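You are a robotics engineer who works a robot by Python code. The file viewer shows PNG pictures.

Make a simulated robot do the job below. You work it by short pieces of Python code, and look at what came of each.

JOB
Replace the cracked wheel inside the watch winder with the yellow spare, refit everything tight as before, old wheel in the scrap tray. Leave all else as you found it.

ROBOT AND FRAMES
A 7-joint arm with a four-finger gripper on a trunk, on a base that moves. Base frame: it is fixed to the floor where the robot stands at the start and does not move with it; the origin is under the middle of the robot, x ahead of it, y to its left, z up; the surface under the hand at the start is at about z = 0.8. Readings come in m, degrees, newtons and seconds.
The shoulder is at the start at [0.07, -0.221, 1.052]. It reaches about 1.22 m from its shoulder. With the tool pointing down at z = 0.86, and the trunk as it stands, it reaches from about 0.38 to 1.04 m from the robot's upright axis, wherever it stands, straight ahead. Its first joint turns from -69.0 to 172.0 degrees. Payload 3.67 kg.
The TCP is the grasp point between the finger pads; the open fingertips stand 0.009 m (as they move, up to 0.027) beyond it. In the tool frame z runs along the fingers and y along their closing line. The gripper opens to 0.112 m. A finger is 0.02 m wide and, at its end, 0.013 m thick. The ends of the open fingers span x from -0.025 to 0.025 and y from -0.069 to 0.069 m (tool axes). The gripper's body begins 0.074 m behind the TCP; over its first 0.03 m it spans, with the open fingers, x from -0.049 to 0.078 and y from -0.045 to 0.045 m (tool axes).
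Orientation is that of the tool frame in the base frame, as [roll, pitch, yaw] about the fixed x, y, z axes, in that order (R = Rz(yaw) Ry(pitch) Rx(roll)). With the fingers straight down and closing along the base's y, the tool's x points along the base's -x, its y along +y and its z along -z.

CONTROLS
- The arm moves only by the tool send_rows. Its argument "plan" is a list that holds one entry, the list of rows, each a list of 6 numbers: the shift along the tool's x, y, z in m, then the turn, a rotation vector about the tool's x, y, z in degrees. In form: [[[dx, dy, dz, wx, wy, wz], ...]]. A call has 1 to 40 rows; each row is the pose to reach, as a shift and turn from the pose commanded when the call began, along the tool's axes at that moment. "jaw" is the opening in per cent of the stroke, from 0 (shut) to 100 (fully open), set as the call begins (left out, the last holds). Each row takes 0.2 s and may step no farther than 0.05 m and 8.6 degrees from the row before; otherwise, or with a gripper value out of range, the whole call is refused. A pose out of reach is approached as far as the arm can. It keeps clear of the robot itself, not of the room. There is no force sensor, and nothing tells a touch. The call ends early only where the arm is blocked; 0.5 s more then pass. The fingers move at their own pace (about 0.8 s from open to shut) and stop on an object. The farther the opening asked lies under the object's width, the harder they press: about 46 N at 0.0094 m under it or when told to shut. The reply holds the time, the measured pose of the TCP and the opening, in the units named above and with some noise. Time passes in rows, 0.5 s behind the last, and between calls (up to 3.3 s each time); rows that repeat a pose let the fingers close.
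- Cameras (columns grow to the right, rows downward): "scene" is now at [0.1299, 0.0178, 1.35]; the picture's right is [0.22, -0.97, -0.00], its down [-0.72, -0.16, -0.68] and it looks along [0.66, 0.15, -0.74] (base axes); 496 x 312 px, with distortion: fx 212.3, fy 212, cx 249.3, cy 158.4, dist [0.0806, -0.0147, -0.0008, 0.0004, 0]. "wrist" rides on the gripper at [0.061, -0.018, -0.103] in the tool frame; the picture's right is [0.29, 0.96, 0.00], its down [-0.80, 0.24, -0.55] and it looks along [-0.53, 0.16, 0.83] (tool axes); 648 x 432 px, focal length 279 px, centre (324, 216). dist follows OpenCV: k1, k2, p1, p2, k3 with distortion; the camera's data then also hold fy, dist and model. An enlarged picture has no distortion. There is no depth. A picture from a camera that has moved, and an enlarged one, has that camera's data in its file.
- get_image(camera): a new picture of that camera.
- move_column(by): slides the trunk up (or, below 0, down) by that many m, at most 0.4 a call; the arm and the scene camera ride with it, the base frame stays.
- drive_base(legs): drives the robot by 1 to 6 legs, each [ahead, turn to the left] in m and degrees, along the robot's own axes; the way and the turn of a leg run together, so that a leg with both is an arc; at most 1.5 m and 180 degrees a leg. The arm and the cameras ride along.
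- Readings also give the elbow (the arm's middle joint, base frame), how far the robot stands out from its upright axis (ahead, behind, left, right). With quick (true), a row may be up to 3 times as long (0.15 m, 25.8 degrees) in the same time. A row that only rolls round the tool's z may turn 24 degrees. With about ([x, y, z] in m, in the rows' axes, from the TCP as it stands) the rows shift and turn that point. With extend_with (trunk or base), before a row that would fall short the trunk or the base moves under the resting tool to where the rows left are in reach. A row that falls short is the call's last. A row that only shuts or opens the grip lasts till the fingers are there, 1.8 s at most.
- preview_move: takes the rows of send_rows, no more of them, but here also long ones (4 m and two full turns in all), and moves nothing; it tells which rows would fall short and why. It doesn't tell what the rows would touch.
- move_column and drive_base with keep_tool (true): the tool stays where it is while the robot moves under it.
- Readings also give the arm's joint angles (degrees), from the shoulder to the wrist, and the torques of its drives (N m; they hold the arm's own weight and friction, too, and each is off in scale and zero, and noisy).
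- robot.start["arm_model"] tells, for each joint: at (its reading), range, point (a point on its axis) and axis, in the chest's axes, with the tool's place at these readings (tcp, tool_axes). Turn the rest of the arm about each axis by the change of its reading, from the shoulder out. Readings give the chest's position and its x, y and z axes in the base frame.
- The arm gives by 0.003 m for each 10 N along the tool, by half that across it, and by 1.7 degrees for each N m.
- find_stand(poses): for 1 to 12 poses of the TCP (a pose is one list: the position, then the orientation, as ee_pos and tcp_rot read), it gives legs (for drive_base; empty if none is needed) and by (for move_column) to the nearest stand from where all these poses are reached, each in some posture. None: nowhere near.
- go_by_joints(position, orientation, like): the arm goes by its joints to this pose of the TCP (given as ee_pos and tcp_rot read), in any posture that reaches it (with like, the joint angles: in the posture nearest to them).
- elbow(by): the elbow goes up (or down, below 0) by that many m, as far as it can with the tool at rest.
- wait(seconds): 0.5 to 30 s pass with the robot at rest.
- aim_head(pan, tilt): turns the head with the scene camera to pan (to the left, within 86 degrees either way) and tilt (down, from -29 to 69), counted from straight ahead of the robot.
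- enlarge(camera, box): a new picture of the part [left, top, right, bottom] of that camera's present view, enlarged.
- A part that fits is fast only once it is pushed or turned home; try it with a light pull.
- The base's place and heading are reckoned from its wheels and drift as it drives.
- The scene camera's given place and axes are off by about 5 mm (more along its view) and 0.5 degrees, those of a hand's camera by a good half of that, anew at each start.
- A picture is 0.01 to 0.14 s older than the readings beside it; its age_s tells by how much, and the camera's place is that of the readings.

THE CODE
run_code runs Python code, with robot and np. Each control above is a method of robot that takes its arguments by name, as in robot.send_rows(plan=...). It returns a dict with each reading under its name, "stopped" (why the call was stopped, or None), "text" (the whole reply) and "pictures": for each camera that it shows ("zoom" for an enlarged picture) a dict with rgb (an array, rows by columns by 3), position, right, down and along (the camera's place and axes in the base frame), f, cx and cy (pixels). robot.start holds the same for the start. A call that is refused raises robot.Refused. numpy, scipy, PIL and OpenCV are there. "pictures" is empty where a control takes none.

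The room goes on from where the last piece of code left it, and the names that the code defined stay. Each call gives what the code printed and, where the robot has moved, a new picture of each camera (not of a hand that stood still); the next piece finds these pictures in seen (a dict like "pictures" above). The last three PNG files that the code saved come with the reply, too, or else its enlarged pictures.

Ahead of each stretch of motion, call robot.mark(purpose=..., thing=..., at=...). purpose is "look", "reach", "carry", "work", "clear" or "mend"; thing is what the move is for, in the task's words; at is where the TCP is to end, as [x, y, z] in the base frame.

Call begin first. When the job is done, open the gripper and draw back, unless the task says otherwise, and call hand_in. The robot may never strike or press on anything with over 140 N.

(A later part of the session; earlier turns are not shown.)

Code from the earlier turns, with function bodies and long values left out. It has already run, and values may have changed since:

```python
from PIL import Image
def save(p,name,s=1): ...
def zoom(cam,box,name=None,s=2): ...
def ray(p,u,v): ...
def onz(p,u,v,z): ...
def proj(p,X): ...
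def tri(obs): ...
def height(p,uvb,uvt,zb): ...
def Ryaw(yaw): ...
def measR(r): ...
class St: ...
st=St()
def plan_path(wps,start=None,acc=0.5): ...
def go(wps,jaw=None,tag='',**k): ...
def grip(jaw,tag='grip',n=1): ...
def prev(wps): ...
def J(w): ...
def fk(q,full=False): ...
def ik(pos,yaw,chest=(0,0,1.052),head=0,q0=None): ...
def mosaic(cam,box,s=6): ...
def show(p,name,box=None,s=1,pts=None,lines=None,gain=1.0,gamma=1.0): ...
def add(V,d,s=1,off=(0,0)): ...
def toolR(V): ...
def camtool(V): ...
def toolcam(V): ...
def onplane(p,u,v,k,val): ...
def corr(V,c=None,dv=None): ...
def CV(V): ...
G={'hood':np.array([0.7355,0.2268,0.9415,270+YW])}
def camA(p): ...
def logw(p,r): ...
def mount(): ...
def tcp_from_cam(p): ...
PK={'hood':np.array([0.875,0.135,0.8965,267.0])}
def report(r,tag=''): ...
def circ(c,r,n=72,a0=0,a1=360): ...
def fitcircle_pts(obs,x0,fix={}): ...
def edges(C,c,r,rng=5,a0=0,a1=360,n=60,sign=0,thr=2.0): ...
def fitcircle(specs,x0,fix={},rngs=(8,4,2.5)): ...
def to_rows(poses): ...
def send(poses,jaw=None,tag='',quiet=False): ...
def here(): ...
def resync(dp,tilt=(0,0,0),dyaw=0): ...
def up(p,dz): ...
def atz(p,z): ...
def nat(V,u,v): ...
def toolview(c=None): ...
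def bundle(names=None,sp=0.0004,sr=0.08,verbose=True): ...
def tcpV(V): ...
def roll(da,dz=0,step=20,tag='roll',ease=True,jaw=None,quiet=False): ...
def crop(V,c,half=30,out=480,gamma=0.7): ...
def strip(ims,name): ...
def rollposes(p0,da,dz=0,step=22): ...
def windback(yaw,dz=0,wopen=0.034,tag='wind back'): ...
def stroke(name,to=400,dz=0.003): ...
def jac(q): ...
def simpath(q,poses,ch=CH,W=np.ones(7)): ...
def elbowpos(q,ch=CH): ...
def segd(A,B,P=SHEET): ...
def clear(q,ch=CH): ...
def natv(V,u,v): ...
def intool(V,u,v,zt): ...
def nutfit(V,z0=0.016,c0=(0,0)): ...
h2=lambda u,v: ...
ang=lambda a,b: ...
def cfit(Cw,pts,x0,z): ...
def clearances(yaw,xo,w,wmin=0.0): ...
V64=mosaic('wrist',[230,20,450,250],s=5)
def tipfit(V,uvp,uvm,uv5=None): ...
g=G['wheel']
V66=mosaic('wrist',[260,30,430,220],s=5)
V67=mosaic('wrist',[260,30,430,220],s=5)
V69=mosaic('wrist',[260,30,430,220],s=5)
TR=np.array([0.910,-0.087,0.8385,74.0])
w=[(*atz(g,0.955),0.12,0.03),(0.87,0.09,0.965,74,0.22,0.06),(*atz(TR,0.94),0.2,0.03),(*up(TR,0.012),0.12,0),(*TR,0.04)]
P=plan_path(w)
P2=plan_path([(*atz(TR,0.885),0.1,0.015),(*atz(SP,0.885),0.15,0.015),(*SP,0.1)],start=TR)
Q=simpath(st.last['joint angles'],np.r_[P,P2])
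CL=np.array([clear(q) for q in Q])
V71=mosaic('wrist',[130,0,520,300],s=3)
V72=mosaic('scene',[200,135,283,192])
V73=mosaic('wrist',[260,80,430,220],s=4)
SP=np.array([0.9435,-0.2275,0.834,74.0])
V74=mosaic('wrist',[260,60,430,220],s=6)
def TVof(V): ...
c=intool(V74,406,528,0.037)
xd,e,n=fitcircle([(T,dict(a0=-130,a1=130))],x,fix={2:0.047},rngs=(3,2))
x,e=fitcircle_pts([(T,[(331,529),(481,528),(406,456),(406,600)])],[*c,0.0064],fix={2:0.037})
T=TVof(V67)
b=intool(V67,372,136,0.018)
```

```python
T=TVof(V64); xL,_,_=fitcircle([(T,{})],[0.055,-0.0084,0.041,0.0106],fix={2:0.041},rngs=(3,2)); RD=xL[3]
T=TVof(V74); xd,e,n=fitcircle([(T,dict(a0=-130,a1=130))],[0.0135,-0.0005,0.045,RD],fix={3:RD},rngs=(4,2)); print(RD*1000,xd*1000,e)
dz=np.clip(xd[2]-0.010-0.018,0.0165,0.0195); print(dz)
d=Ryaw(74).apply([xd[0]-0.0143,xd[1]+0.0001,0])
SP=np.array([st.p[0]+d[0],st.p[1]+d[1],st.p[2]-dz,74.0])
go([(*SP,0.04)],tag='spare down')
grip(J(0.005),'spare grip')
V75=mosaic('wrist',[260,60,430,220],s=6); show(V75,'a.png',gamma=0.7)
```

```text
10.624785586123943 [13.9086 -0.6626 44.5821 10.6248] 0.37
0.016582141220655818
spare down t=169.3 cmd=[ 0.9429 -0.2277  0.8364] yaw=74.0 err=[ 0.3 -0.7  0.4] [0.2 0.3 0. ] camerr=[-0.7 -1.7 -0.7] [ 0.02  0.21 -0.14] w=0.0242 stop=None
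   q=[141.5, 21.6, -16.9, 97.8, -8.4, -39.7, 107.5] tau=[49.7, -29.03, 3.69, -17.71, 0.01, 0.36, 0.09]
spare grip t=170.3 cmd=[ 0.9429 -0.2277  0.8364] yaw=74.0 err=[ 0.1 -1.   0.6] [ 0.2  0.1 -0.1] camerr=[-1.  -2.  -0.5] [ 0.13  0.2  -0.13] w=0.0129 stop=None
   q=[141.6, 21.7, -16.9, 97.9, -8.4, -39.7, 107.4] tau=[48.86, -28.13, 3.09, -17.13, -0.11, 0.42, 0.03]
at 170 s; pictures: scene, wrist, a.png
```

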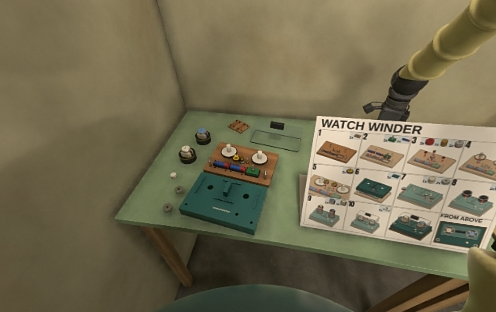

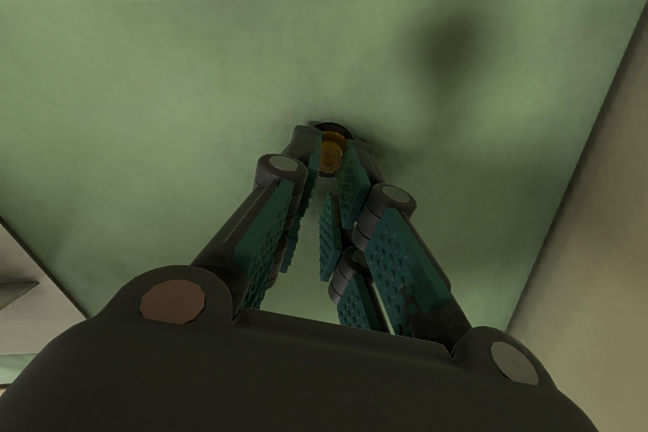

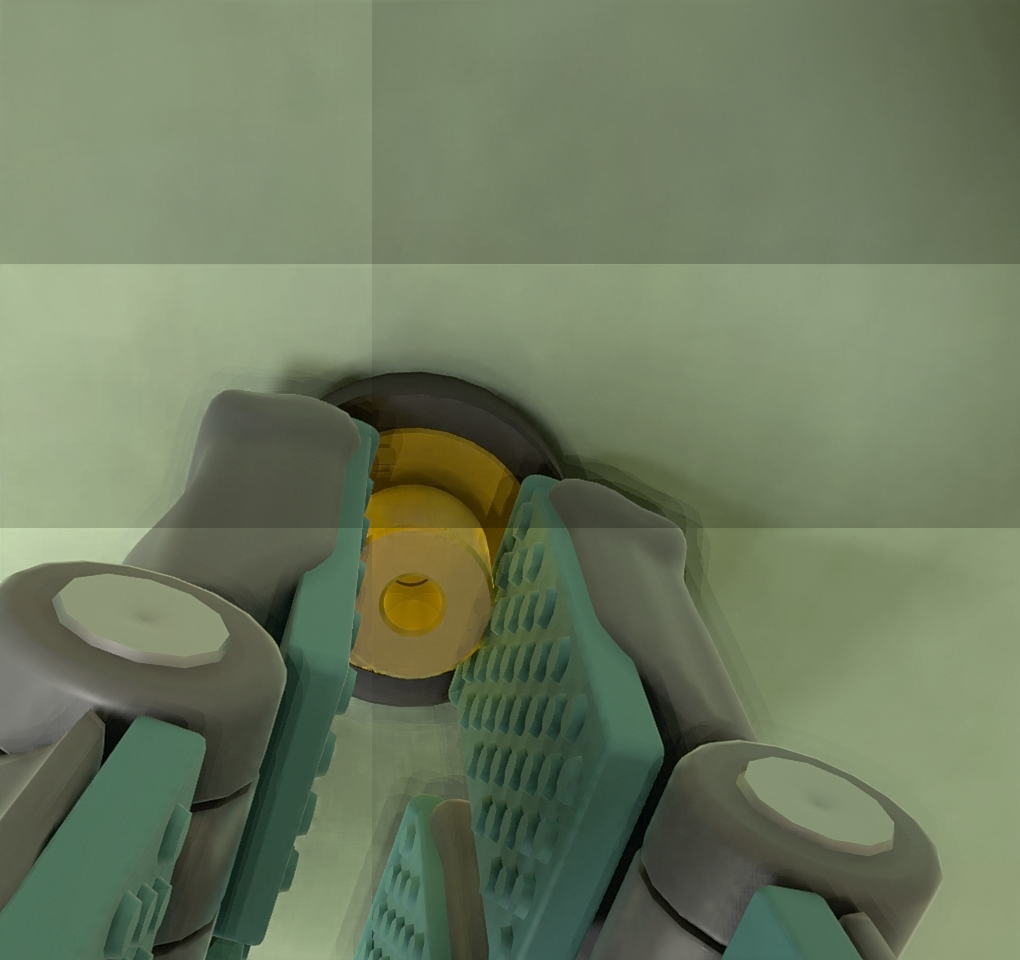

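```python
g=G['wheel']
robot.mark(purpose='carry',thing='yellow spare wheel',at=list(g[:3]))
w=[(*atz(SP,0.93),0.12,0.04),(0.87,0.09,0.965,74,0.22,0.06),(*atz(g,0.955),0.2,0.03),(*atz(g,0.90),0.12,0),(*atz(g,0.8798),0.04)]
P=plan_path(w); Q=simpath(st.last['joint angles'],P); CL=np.array([clear(q) for q in Q]); print(CL.min(0).round(3)); assert CL[:,:5].min()>0.03
go(w,tag='over pin')
V76=mosaic('wrist',[260,30,430,220],s=5)
gam=lambda V,g=0.7:Image.fromarray((np.clip(V['rgb']/255.,0,1)**g*255).astype(np.uint8))
strip([gam(V69),gam(V76)],'a.png')
V77=mosaic('scene',[215,135,285,190]); show(V77,'b.png',s=3)
```

```text
[0.265 0.197 0.121 0.094 0.178 1.413]
over pin t=175.0 cmd=[0.7062 0.1893 0.8798] yaw=74.0 err=[ 1.  -0.6  0.6] [-0.1  0.  -0.2] camerr=[ 0.4 -1.3  1.1] [-0.12  0.1  -0.11] w=0.0129 stop=None
   q=[151.4, -12.3, 10.0, 116.0, 10.4, -34.0, 133.7] tau=[43.24, 10.98, 0.1, -16.73, 0.0, 0.38, -0.04]
at 175 s; pictures: scene, wrist, a.png, b.png
```

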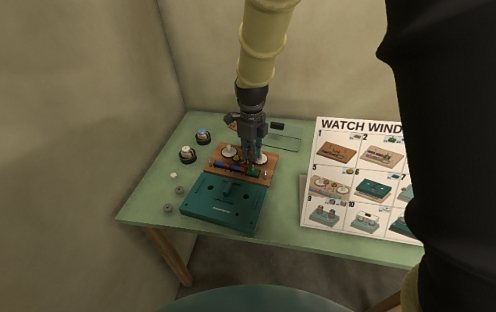

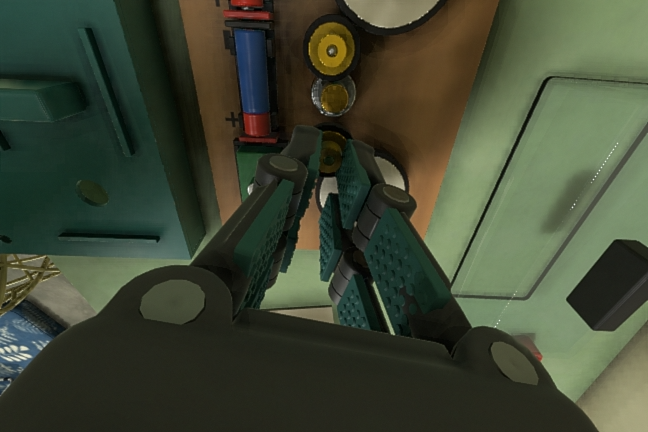

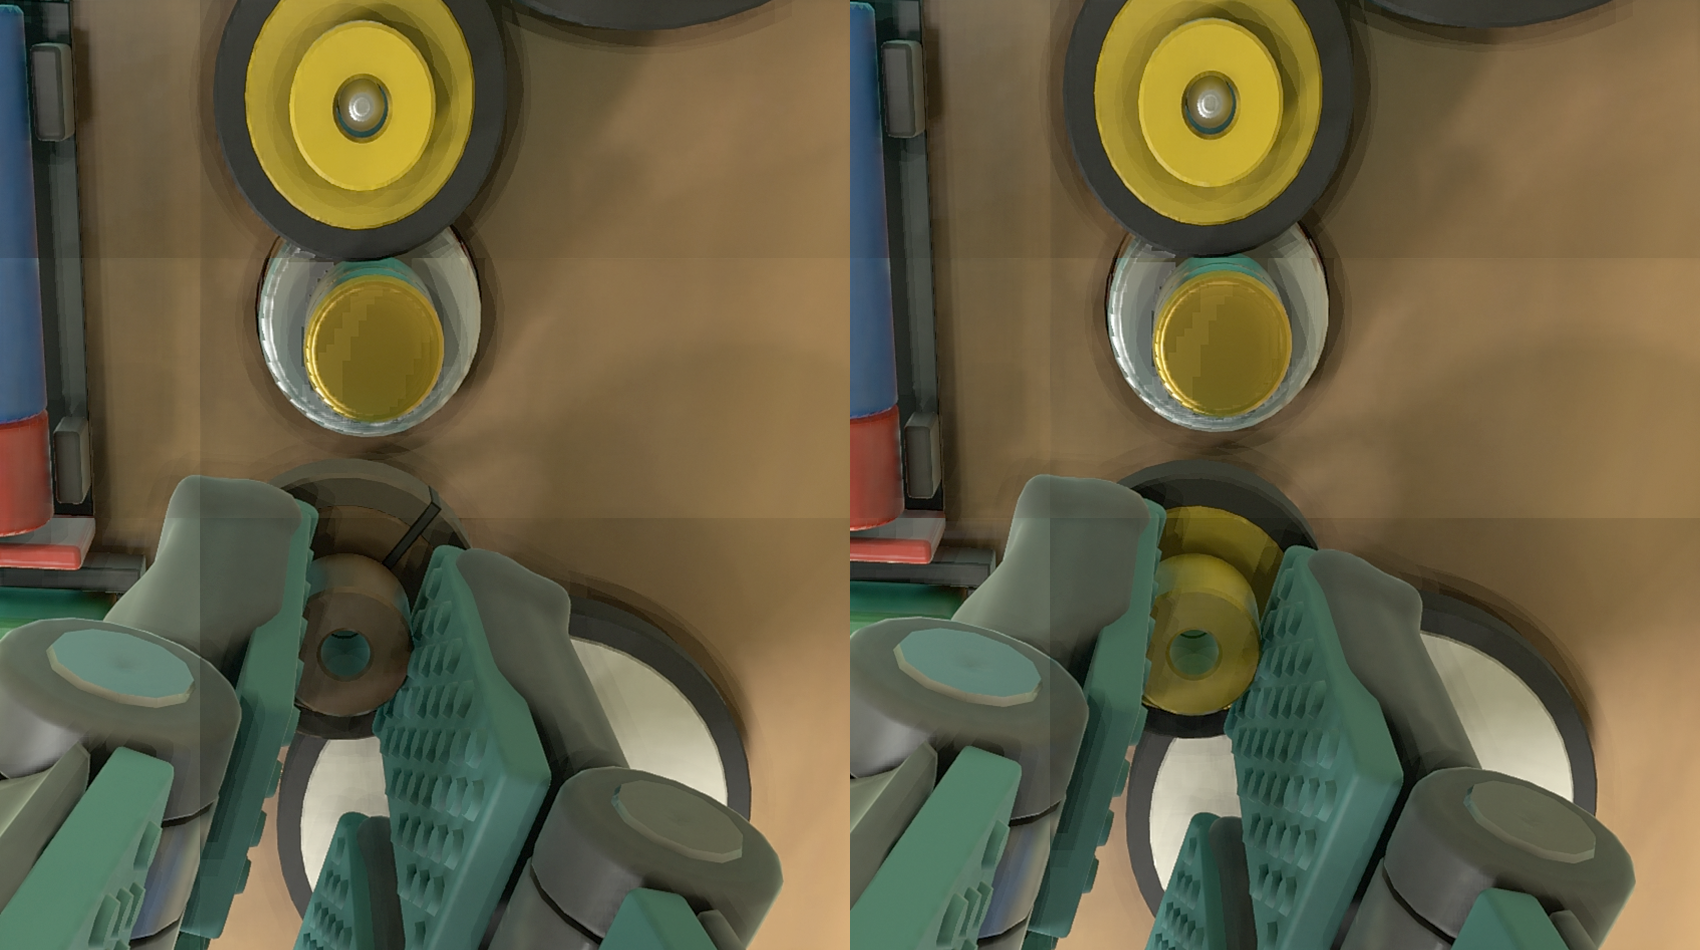

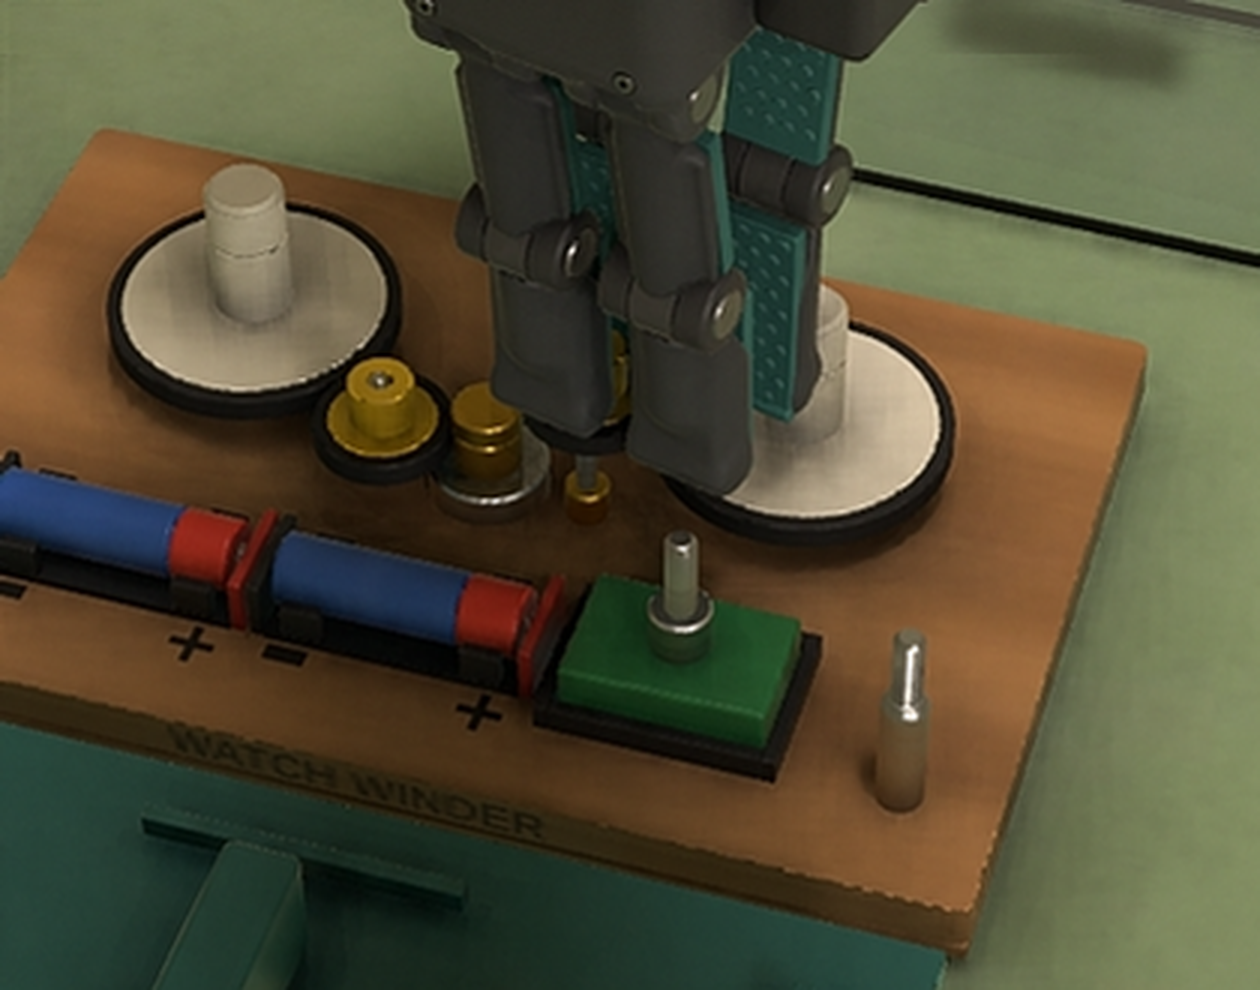

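```python
def refs(V,z0,uvL,uvM):
    T=TVof(V); b=intool(V,*uvL,z0); m=intool(V,*uvM,z0+0.0036)
    d,e1,_=fitcircle([(T,dict(a0=90,a1=270))],[b[0],b[1],z0+0.010,RD],fix={2:z0+0.010},rngs=(5,3,2))
    hh,e3,_=fitcircle([(T,{})],[b[0],b[1],z0,0.0064],fix={2:z0},rngs=(4,2))
    mm,e2,_=fitcircle([(T,{})],[m[0],m[1],z0+0.0036,0.0068],fix={2:z0+0.0036},rngs=(5,3))
    print('pinL',b[:2]*1000,'disc',d*1000,e1,'hub',hh*1000,e3,'mot',mm*1000,e2,'dist',np.linalg.norm(hh[:2]-mm[:2])*1000); return b,d,mm
refs(V67,0.018,(371,137),(385,407)); refs(V69,0.039,(360,105),(375,348)); refs(V76,0.0395,(359,103),(373,343)); refs(V76,0.0405,(359,103),(373,343))
print('hole',intool(V76,343.5,654,0.018)*1000)
```

```text
pinL [ 54.1614 -10.8039] disc [ 54.0857 -10.6747  28.      10.6774] 0.23 hub [ 54.1294 -10.6904  18.       6.3886] 0.64 mot [34.8177 -3.1597 21.6     6.8267] 1.15 dist 20.728065518940273
pinL [ 54.9777 -11.4972] disc [ 54.798  -11.2283  49.      10.7484] 0.21 hub [ 54.8149 -11.2222  39.       6.4187] 0.37 mot [35.4853 -3.605  42.6     6.8021] 0.97 dist 20.77631538304458
pinL [ 55.0744 -11.6102] disc [ 54.9657 -11.4344  49.5     10.6846] 0.23 hub [ 54.9748 -11.4157  39.5      6.3752] 0.3 mot [35.762  -3.8343 43.1     6.758 ] 0.92 dist 20.654432030410906
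pinL [ 55.0312 -11.5758] disc [ 54.9261 -11.4029  50.5     10.7547] 0.22 hub [ 54.9309 -11.3788  40.5      6.4204] 0.3 mot [35.5893 -3.741  44.1     6.8013] 0.93 dist 20.795035645062807
hole [14.0028 -0.3484 18.    ]
at 175 s; pictures: none, as the robot has not moved
```

```python
d=Ryaw(74).apply([0.00075,-0.0007,0]); g2=g+np.r_[d[:2],0,0]; print(g2)
robot.mark(purpose='work',thing='yellow spare wheel',at=list(g2[:3]))
go([(*atz(g2,0.8785),0.006,0),(*atz(g2,0.870),0.012)],tag='on pin')
V78=mosaic('wrist',[260,30,430,220],s=5)
strip([gam(V67),gam(V78)],'a.png')
```

```text
[ 0.7057  0.1902  0.8588 74.    ]
on pin t=176.5 cmd=[0.7057 0.1902 0.87  ] yaw=74.0 err=[-0.1  0.9 -1.8] [-0.1  0.1 -0.2] camerr=[ 0.  -2.2 -1.5] [-0.13  0.16 -0.12] w=0.0129 stop=None
   q=[150.3, -12.6, 10.0, 116.1, 10.6, -32.9, 133.6] tau=[44.38, 10.98, -0.17, -15.39, -0.01, 0.25, 0.01]
at 177 s; pictures: scene, wrist, a.png
```

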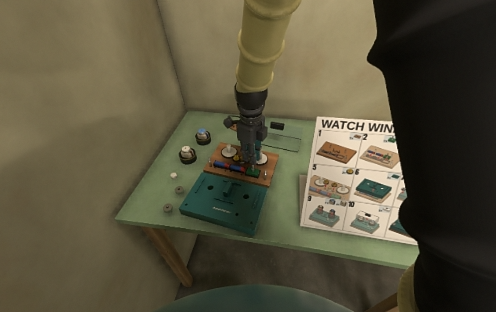

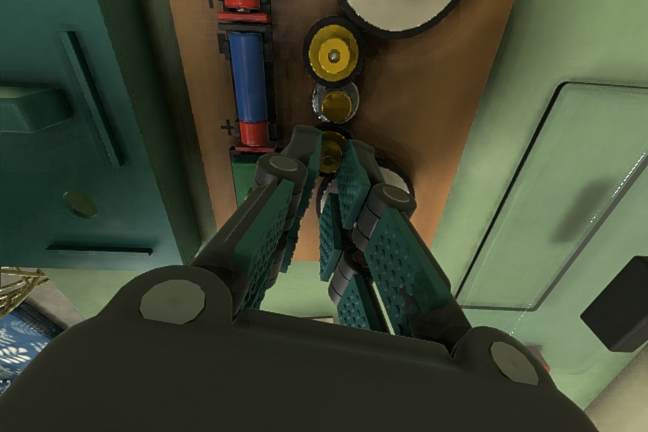

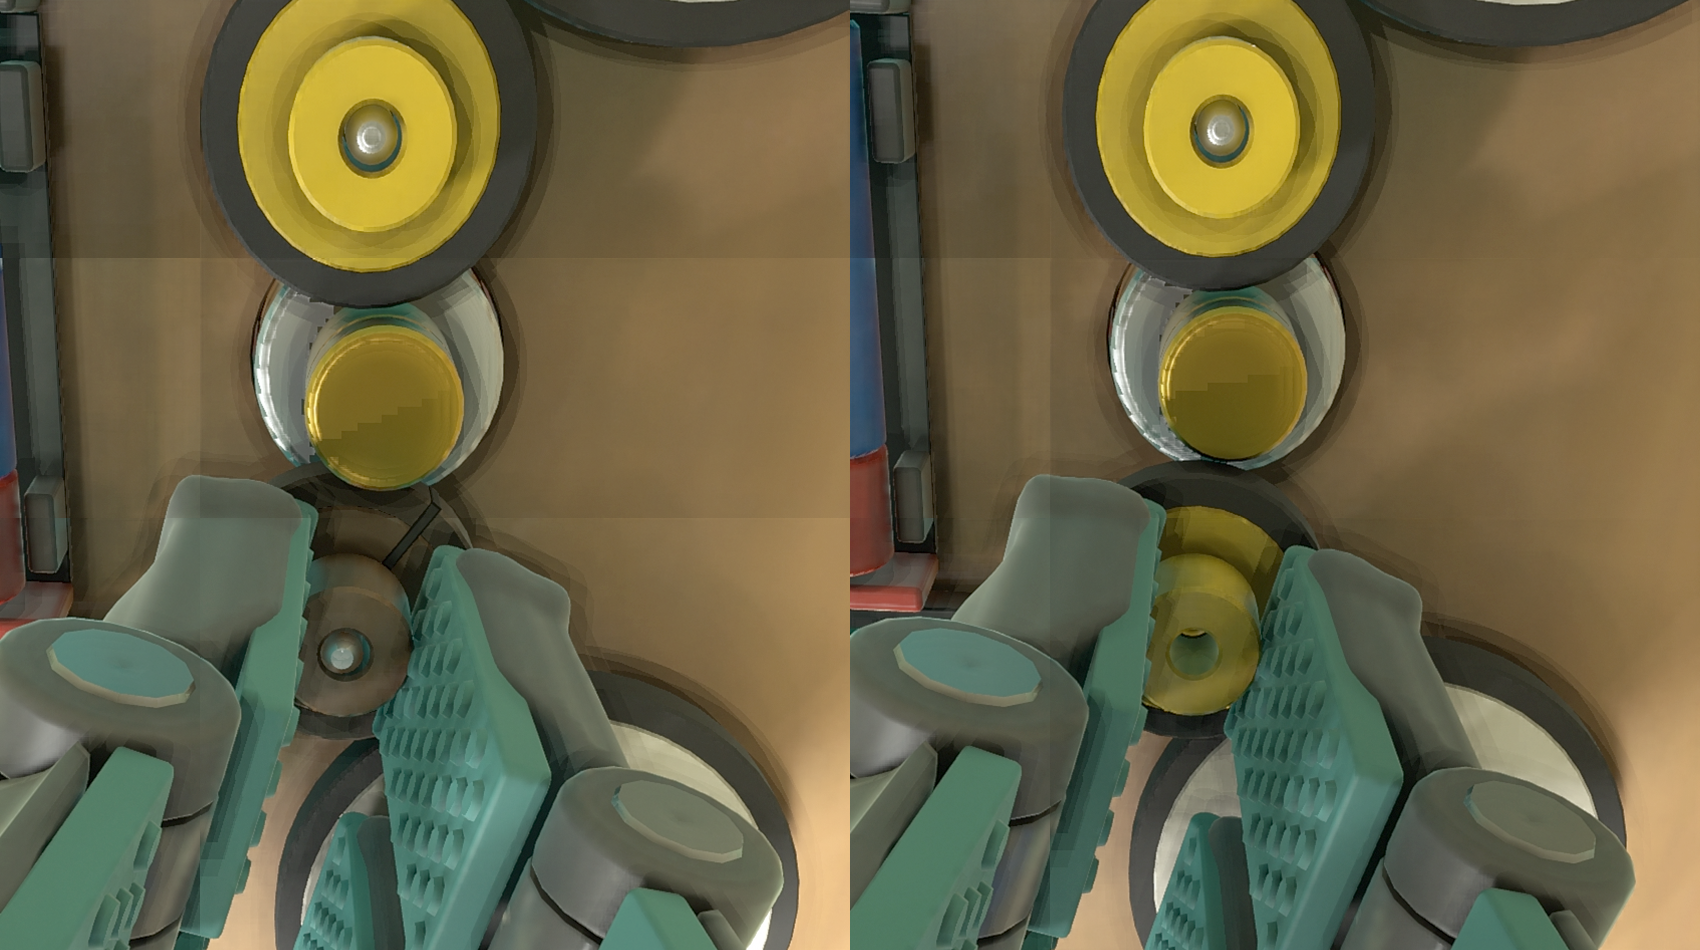

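```python
go([(*atz(g2,0.8562),0.012)],tag='seat')
V79=mosaic('wrist',[260,30,430,220],s=5)
strip([gam(V67),gam(V79)],'a.png')
refs(V79,0.018,(371,137),(385,407));
```

```text
seat t=177.9 cmd=[0.7057 0.1902 0.8562] yaw=74.0 err=[1.3 0.3 3.6] [ 0.2 -0.1 -0.1] camerr=[1.  0.4 3.4] [ 0.12 -0.13 -0.02] w=0.0129 stop=None
   q=[149.4, -12.6, 9.9, 116.2, 10.9, -31.7, 133.3] tau=[35.36, 9.75, 0.34, -12.65, -0.03, 0.79, -0.05]
pinL [ 54.1226 -10.7965] disc [ 53.7927 -10.679   28.      10.588 ] 0.21 hub [ 53.8802 -10.6956  18.       6.3363] 0.65 mot [34.6787 -3.2557 21.6     6.7889] 0.74 dist 20.5924616758313
at 178 s; pictures: scene, wrist, a.png
```

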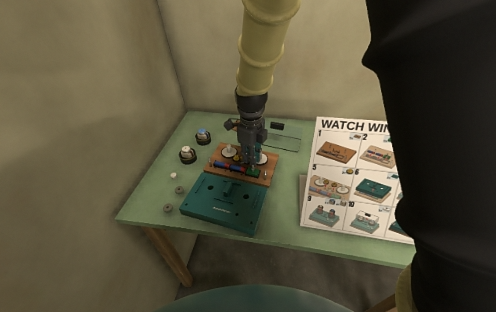

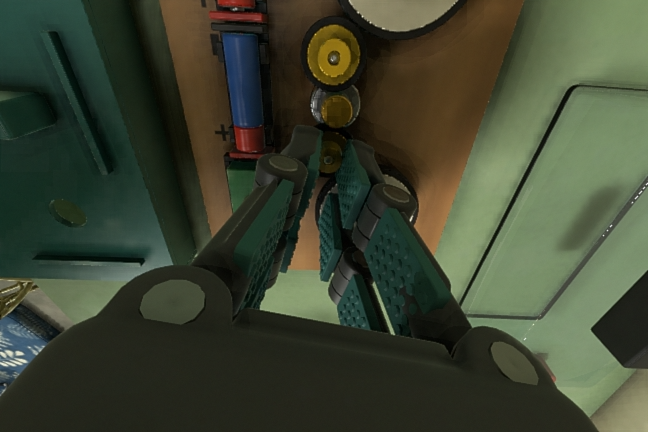

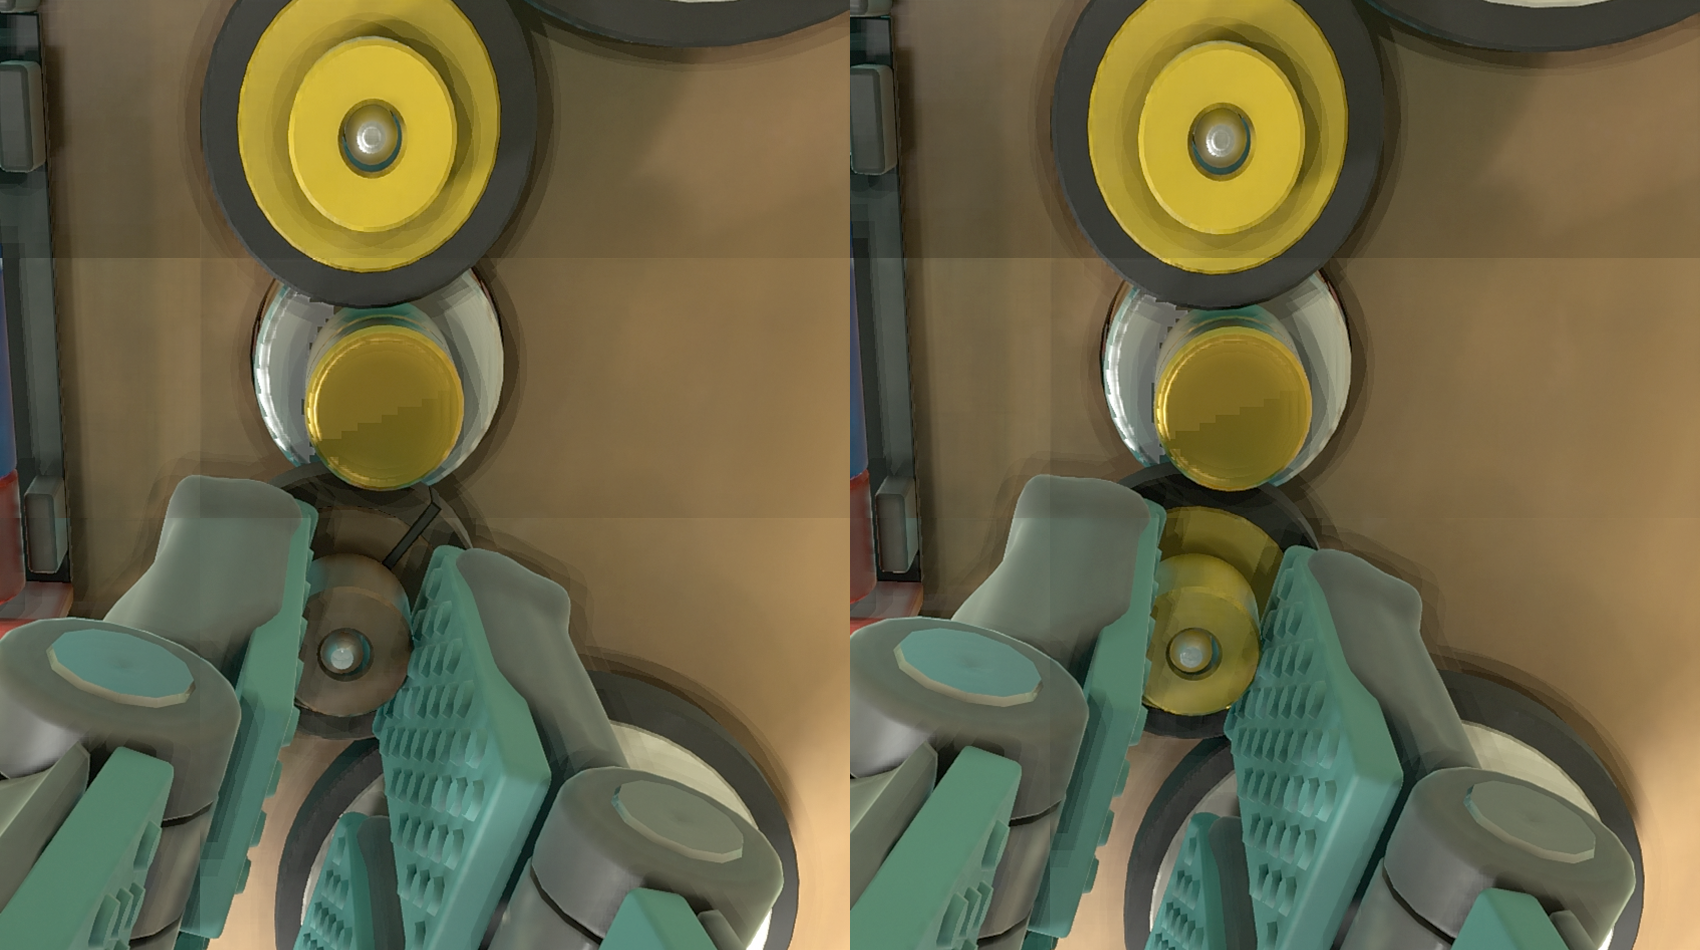

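```python
go([(*atz(g2,0.8612),0.012)],tag='light pull')
V80=mosaic('wrist',[260,30,430,220],s=5)
strip([crop(V,(329,158),22) for V in (V67,V79,V80)],'a.png')
refs(V80,0.018,(371,137),(385,407));
```

```text
light pull t=178.8 cmd=[0.7057 0.1902 0.8612] yaw=74.0 err=[ 1.8  0.8 -0.3] [-0.2  0.1 -0.2] camerr=[ 0.7 -0.4 -0.5] [-0.3   0.13 -0.09] w=0.0129 stop=None
   q=[149.6, -13.0, 9.9, 116.2, 11.0, -32.1, 133.4] tau=[43.84, 12.51, 1.1, -16.14, 0.08, 0.2, -0.06]
pinL [ 54.1036 -10.8064] disc [ 52.9038 -10.7328  28.       9.8028] 0.84 hub [ 54.0008 -10.6841  18.       6.4516] 1.06 mot [34.896  -2.9817 21.6     6.8739] 1.14 dist 20.599013042151796
at 179 s; pictures: scene, wrist, a.png
```

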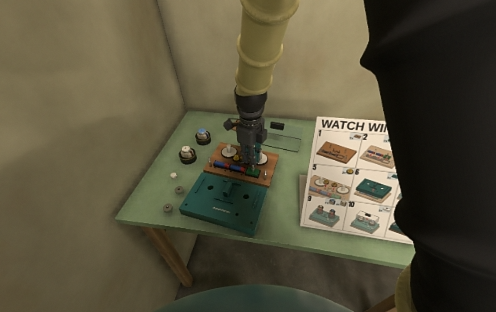

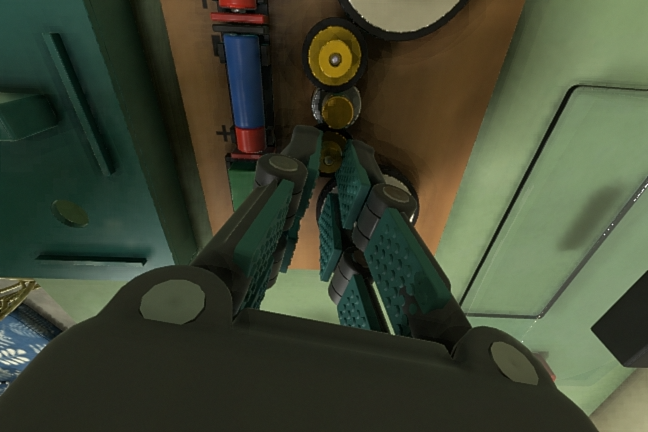

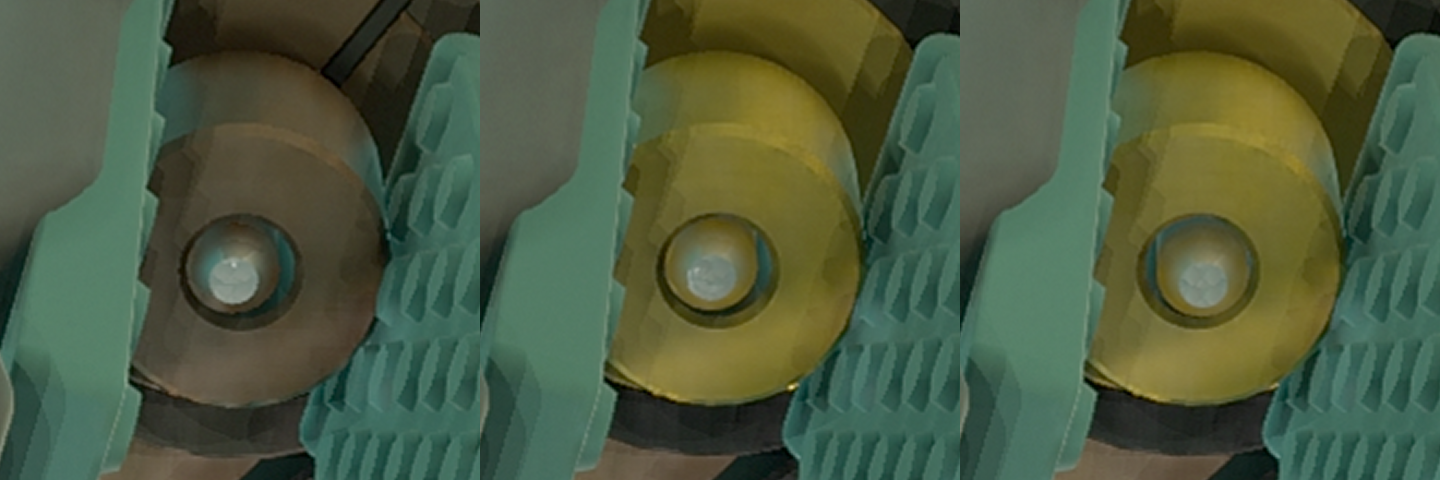

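```python
go([(*atz(g2,0.8578),0.012)],tag='seat')
robot.mark(purpose='clear',thing='yellow spare wheel',at=list(atz(g2,0.9)[:3]))
grip(J(0.0175),'spare release')
V81=mosaic('wrist',[260,30,430,220],s=5)
strip([gam(V66),gam(V81)],'a.png')
```

```text
seat t=179.4 cmd=[0.7057 0.1902 0.8578] yaw=74.0 err=[-0.1 -0.8  2.3] [ 0.1 -0.  -0.1] camerr=[ 0.6 -1.4  1.5] [-0.03 -0.02 -0.11] w=0.0129 stop=None
   q=[149.5, -12.7, 9.9, 116.2, 11.0, -31.8, 133.2] tau=[39.18, 9.9, 0.16, -14.46, 0.12, 0.37, 0.07]
spare release t=180.2 cmd=[0.7057 0.1902 0.8578] yaw=74.0 err=[ 0.5 -0.4 -0.7] [ 0.   0.  -0.1] camerr=[ 0.3  0.  -0. ] [ 0.07  0.06 -0.05] w=0.0174 stop=None
   q=[149.3, -12.8, 9.9, 116.3, 11.0, -31.6, 133.2] tau=[43.55, 12.62, -0.41, -15.67, -0.13, 0.42, -0.08]
at 180 s; pictures: scene, wrist, a.png
```

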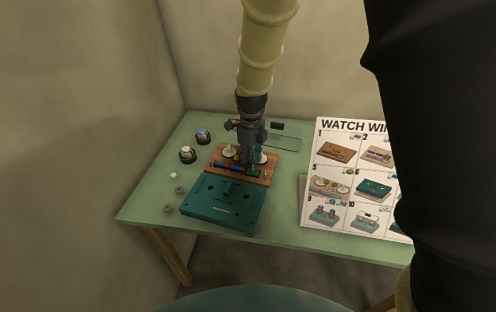

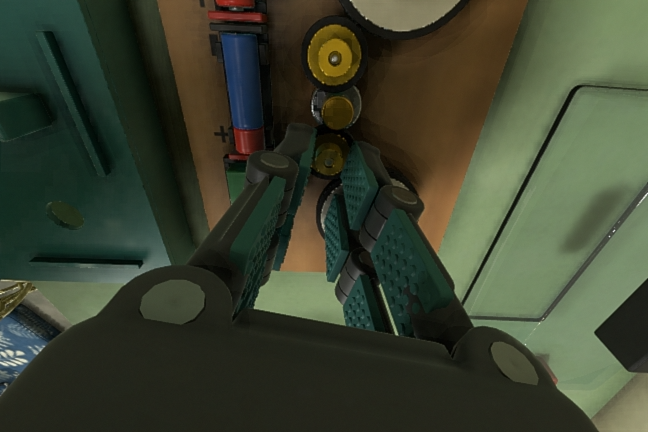

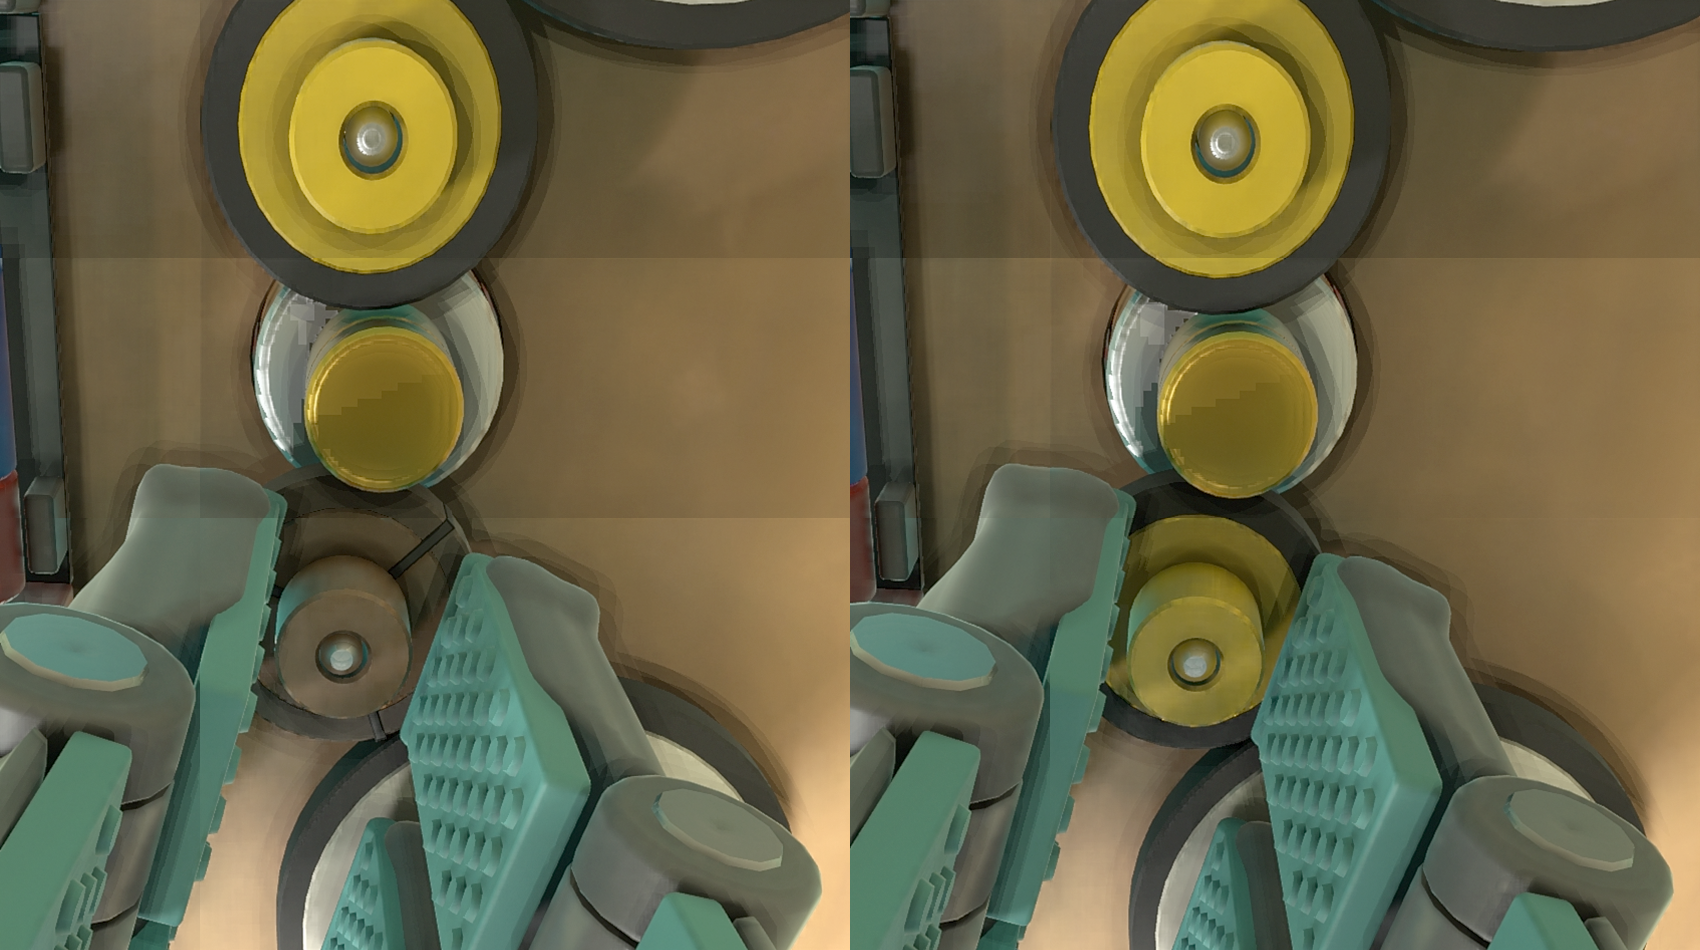

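```python
go([(*atz(g2,0.895),0.06)],tag='rise')
V82=mosaic('wrist',[230,20,500,250],s=4)
k=PK['deck']
robot.mark(purpose='reach',thing='deck of the watch winder',at=list(k[:3]))
go([(g2[0]-0.012,g2[1]+0.003,0.918,88,0.12,0.015),(k[0],k[1],0.918,172,0.15,0.015),(*atz(k,0.885),0.1,0),(*up(k,0.0005),0.05)],jaw=J(0.028),tag='at deck')
V83=mosaic('wrist',[70,0,648,290],s=3)
V84=mosaic('scene',[200,135,283,192]); show(V84,'b.png',s=2.6)
show(V83,'a.png',s=0.8); show(V82,'c.png')
```

```text
rise t=181.4 cmd=[0.7057 0.1902 0.895 ] yaw=74.0 err=[-0.3  0.7 -0.4] [ 0.1 -0.  -0.1] camerr=[-0.3 -1.1 -1.1] [ 0.07 -0.09 -0.11] w=0.0174 stop=None
   q=[152.8, -12.2, 10.2, 116.0, 10.3, -35.4, 133.9] tau=[41.05, 10.76, 0.29, -16.71, 0.04, 0.16, 0.02]
at deck t=185.4 cmd=[0.565  0.224  0.8615] yaw=178.2 err=[ 0.9  0.4 -1.4] [-0.  -0.1 -0.1] camerr=[-1.7 -0.3 -1.2] [-0.14 -0.07  0.06] w=0.0274 stop=None
   q=[150.3, -2.3, 31.4, 127.3, -28.7, -28.9, 77.8] tau=[39.14, 9.69, 5.37, -13.16, 0.0, 0.26, 0.04]
at 185 s; pictures: scene, wrist, b.png, a.png, c.png
```

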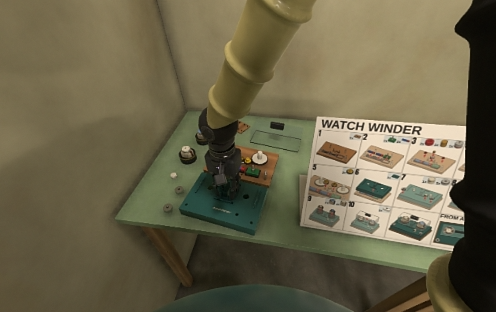

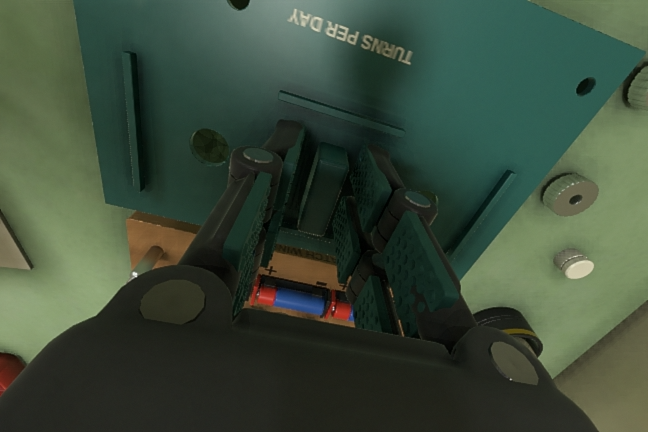

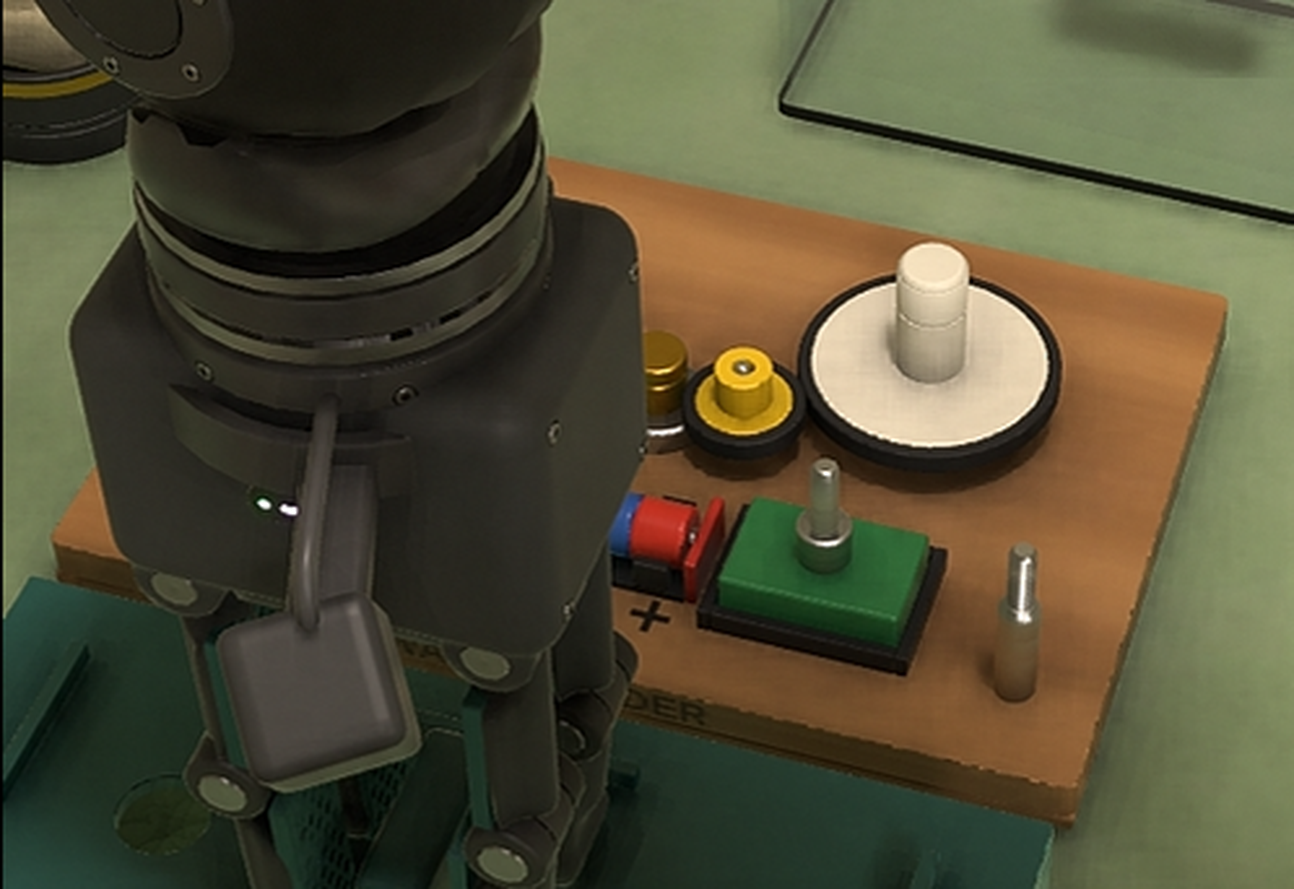

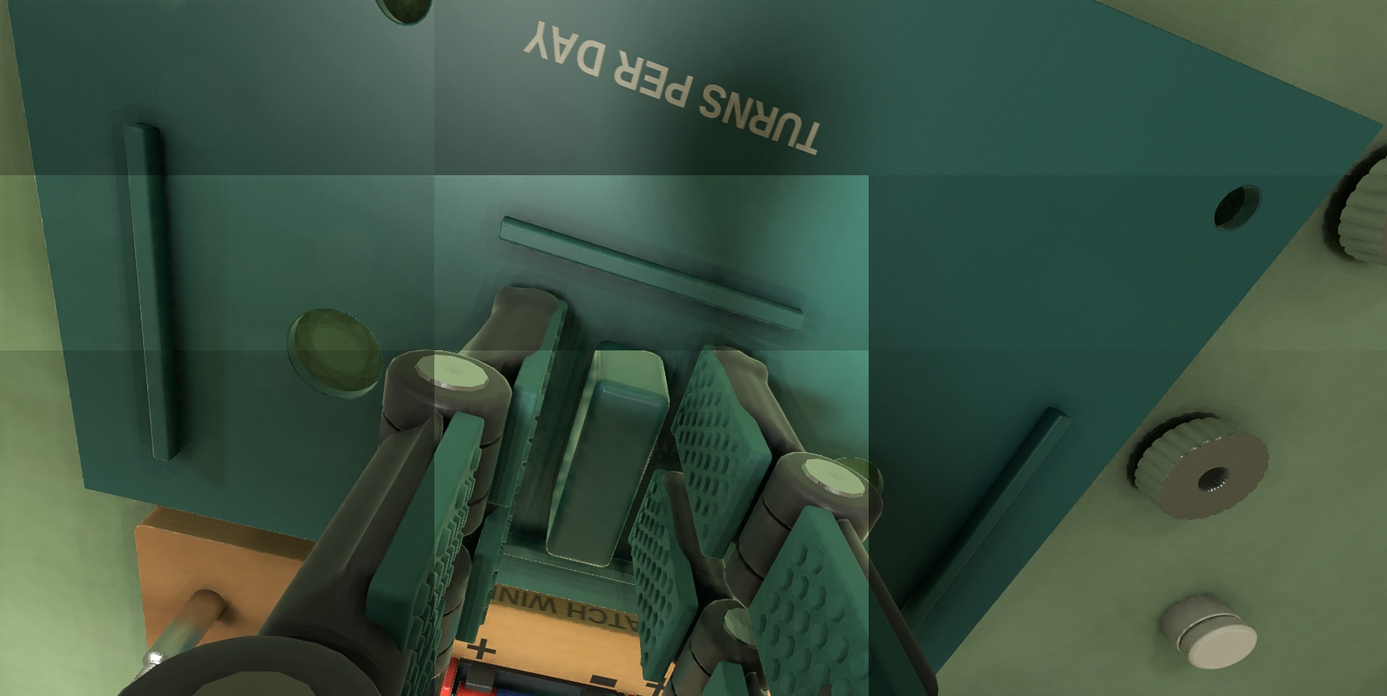

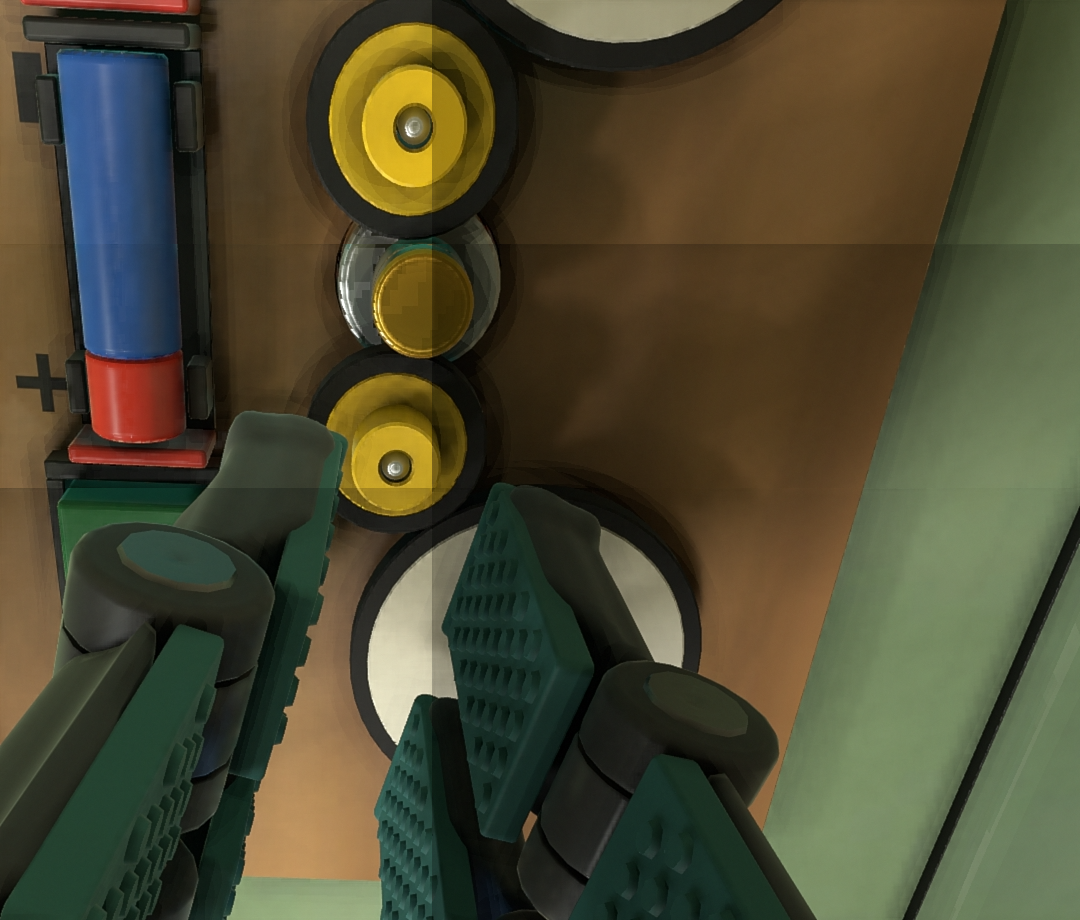

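```python
grip(0,'deck grip')
V85=mosaic('wrist',[70,0,648,290],s=3)
g=G['deck']
robot.mark(purpose='carry',thing='deck of the watch winder',at=list(g[:3]))
go([(*atz(k,0.95),0.1,0.025),(*atz(g,0.95),0.15,0.015),(*up(g,0.03),0.08,0),(*up(g,0.0185),0.03)],tag='deck above')
V86=mosaic('wrist',[70,0,648,290],s=3); show(V86,'a.png',s=0.8)
V87=mosaic('scene',[195,125,290,195]); show(V87,'b.png',s=2)
```

```text
deck grip t=185.9 cmd=[0.565  0.224  0.8615] yaw=178.2 err=[ 1.   0.  -1.5] [-0.  -0.1 -0.1] camerr=[-1.7 -0.6 -1.4] [-0.13 -0.07  0.06] w=0.0141 stop=None
   q=[150.3, -2.3, 31.4, 127.3, -28.7, -28.9, 77.7] tau=[38.54, 11.37, 5.7, -13.91, -0.02, 0.16, -0.03]
deck above t=189.2 cmd=[0.736  0.2242 0.8957] yaw=178.2 err=[-0.5  0.2 -1.2] [-0.  -0.1 -0.1] camerr=[-1.2 -0.8 -0.9] [-0.15 -0.12  0.01] w=0.0141 stop=None
   q=[143.0, 6.8, 26.9, 109.6, -31.9, -43.0, 66.2] tau=[52.03, 1.15, 8.35, -17.13, -0.03, 0.09, 0.01]
at 189 s; pictures: scene, wrist, a.png, b.png
```

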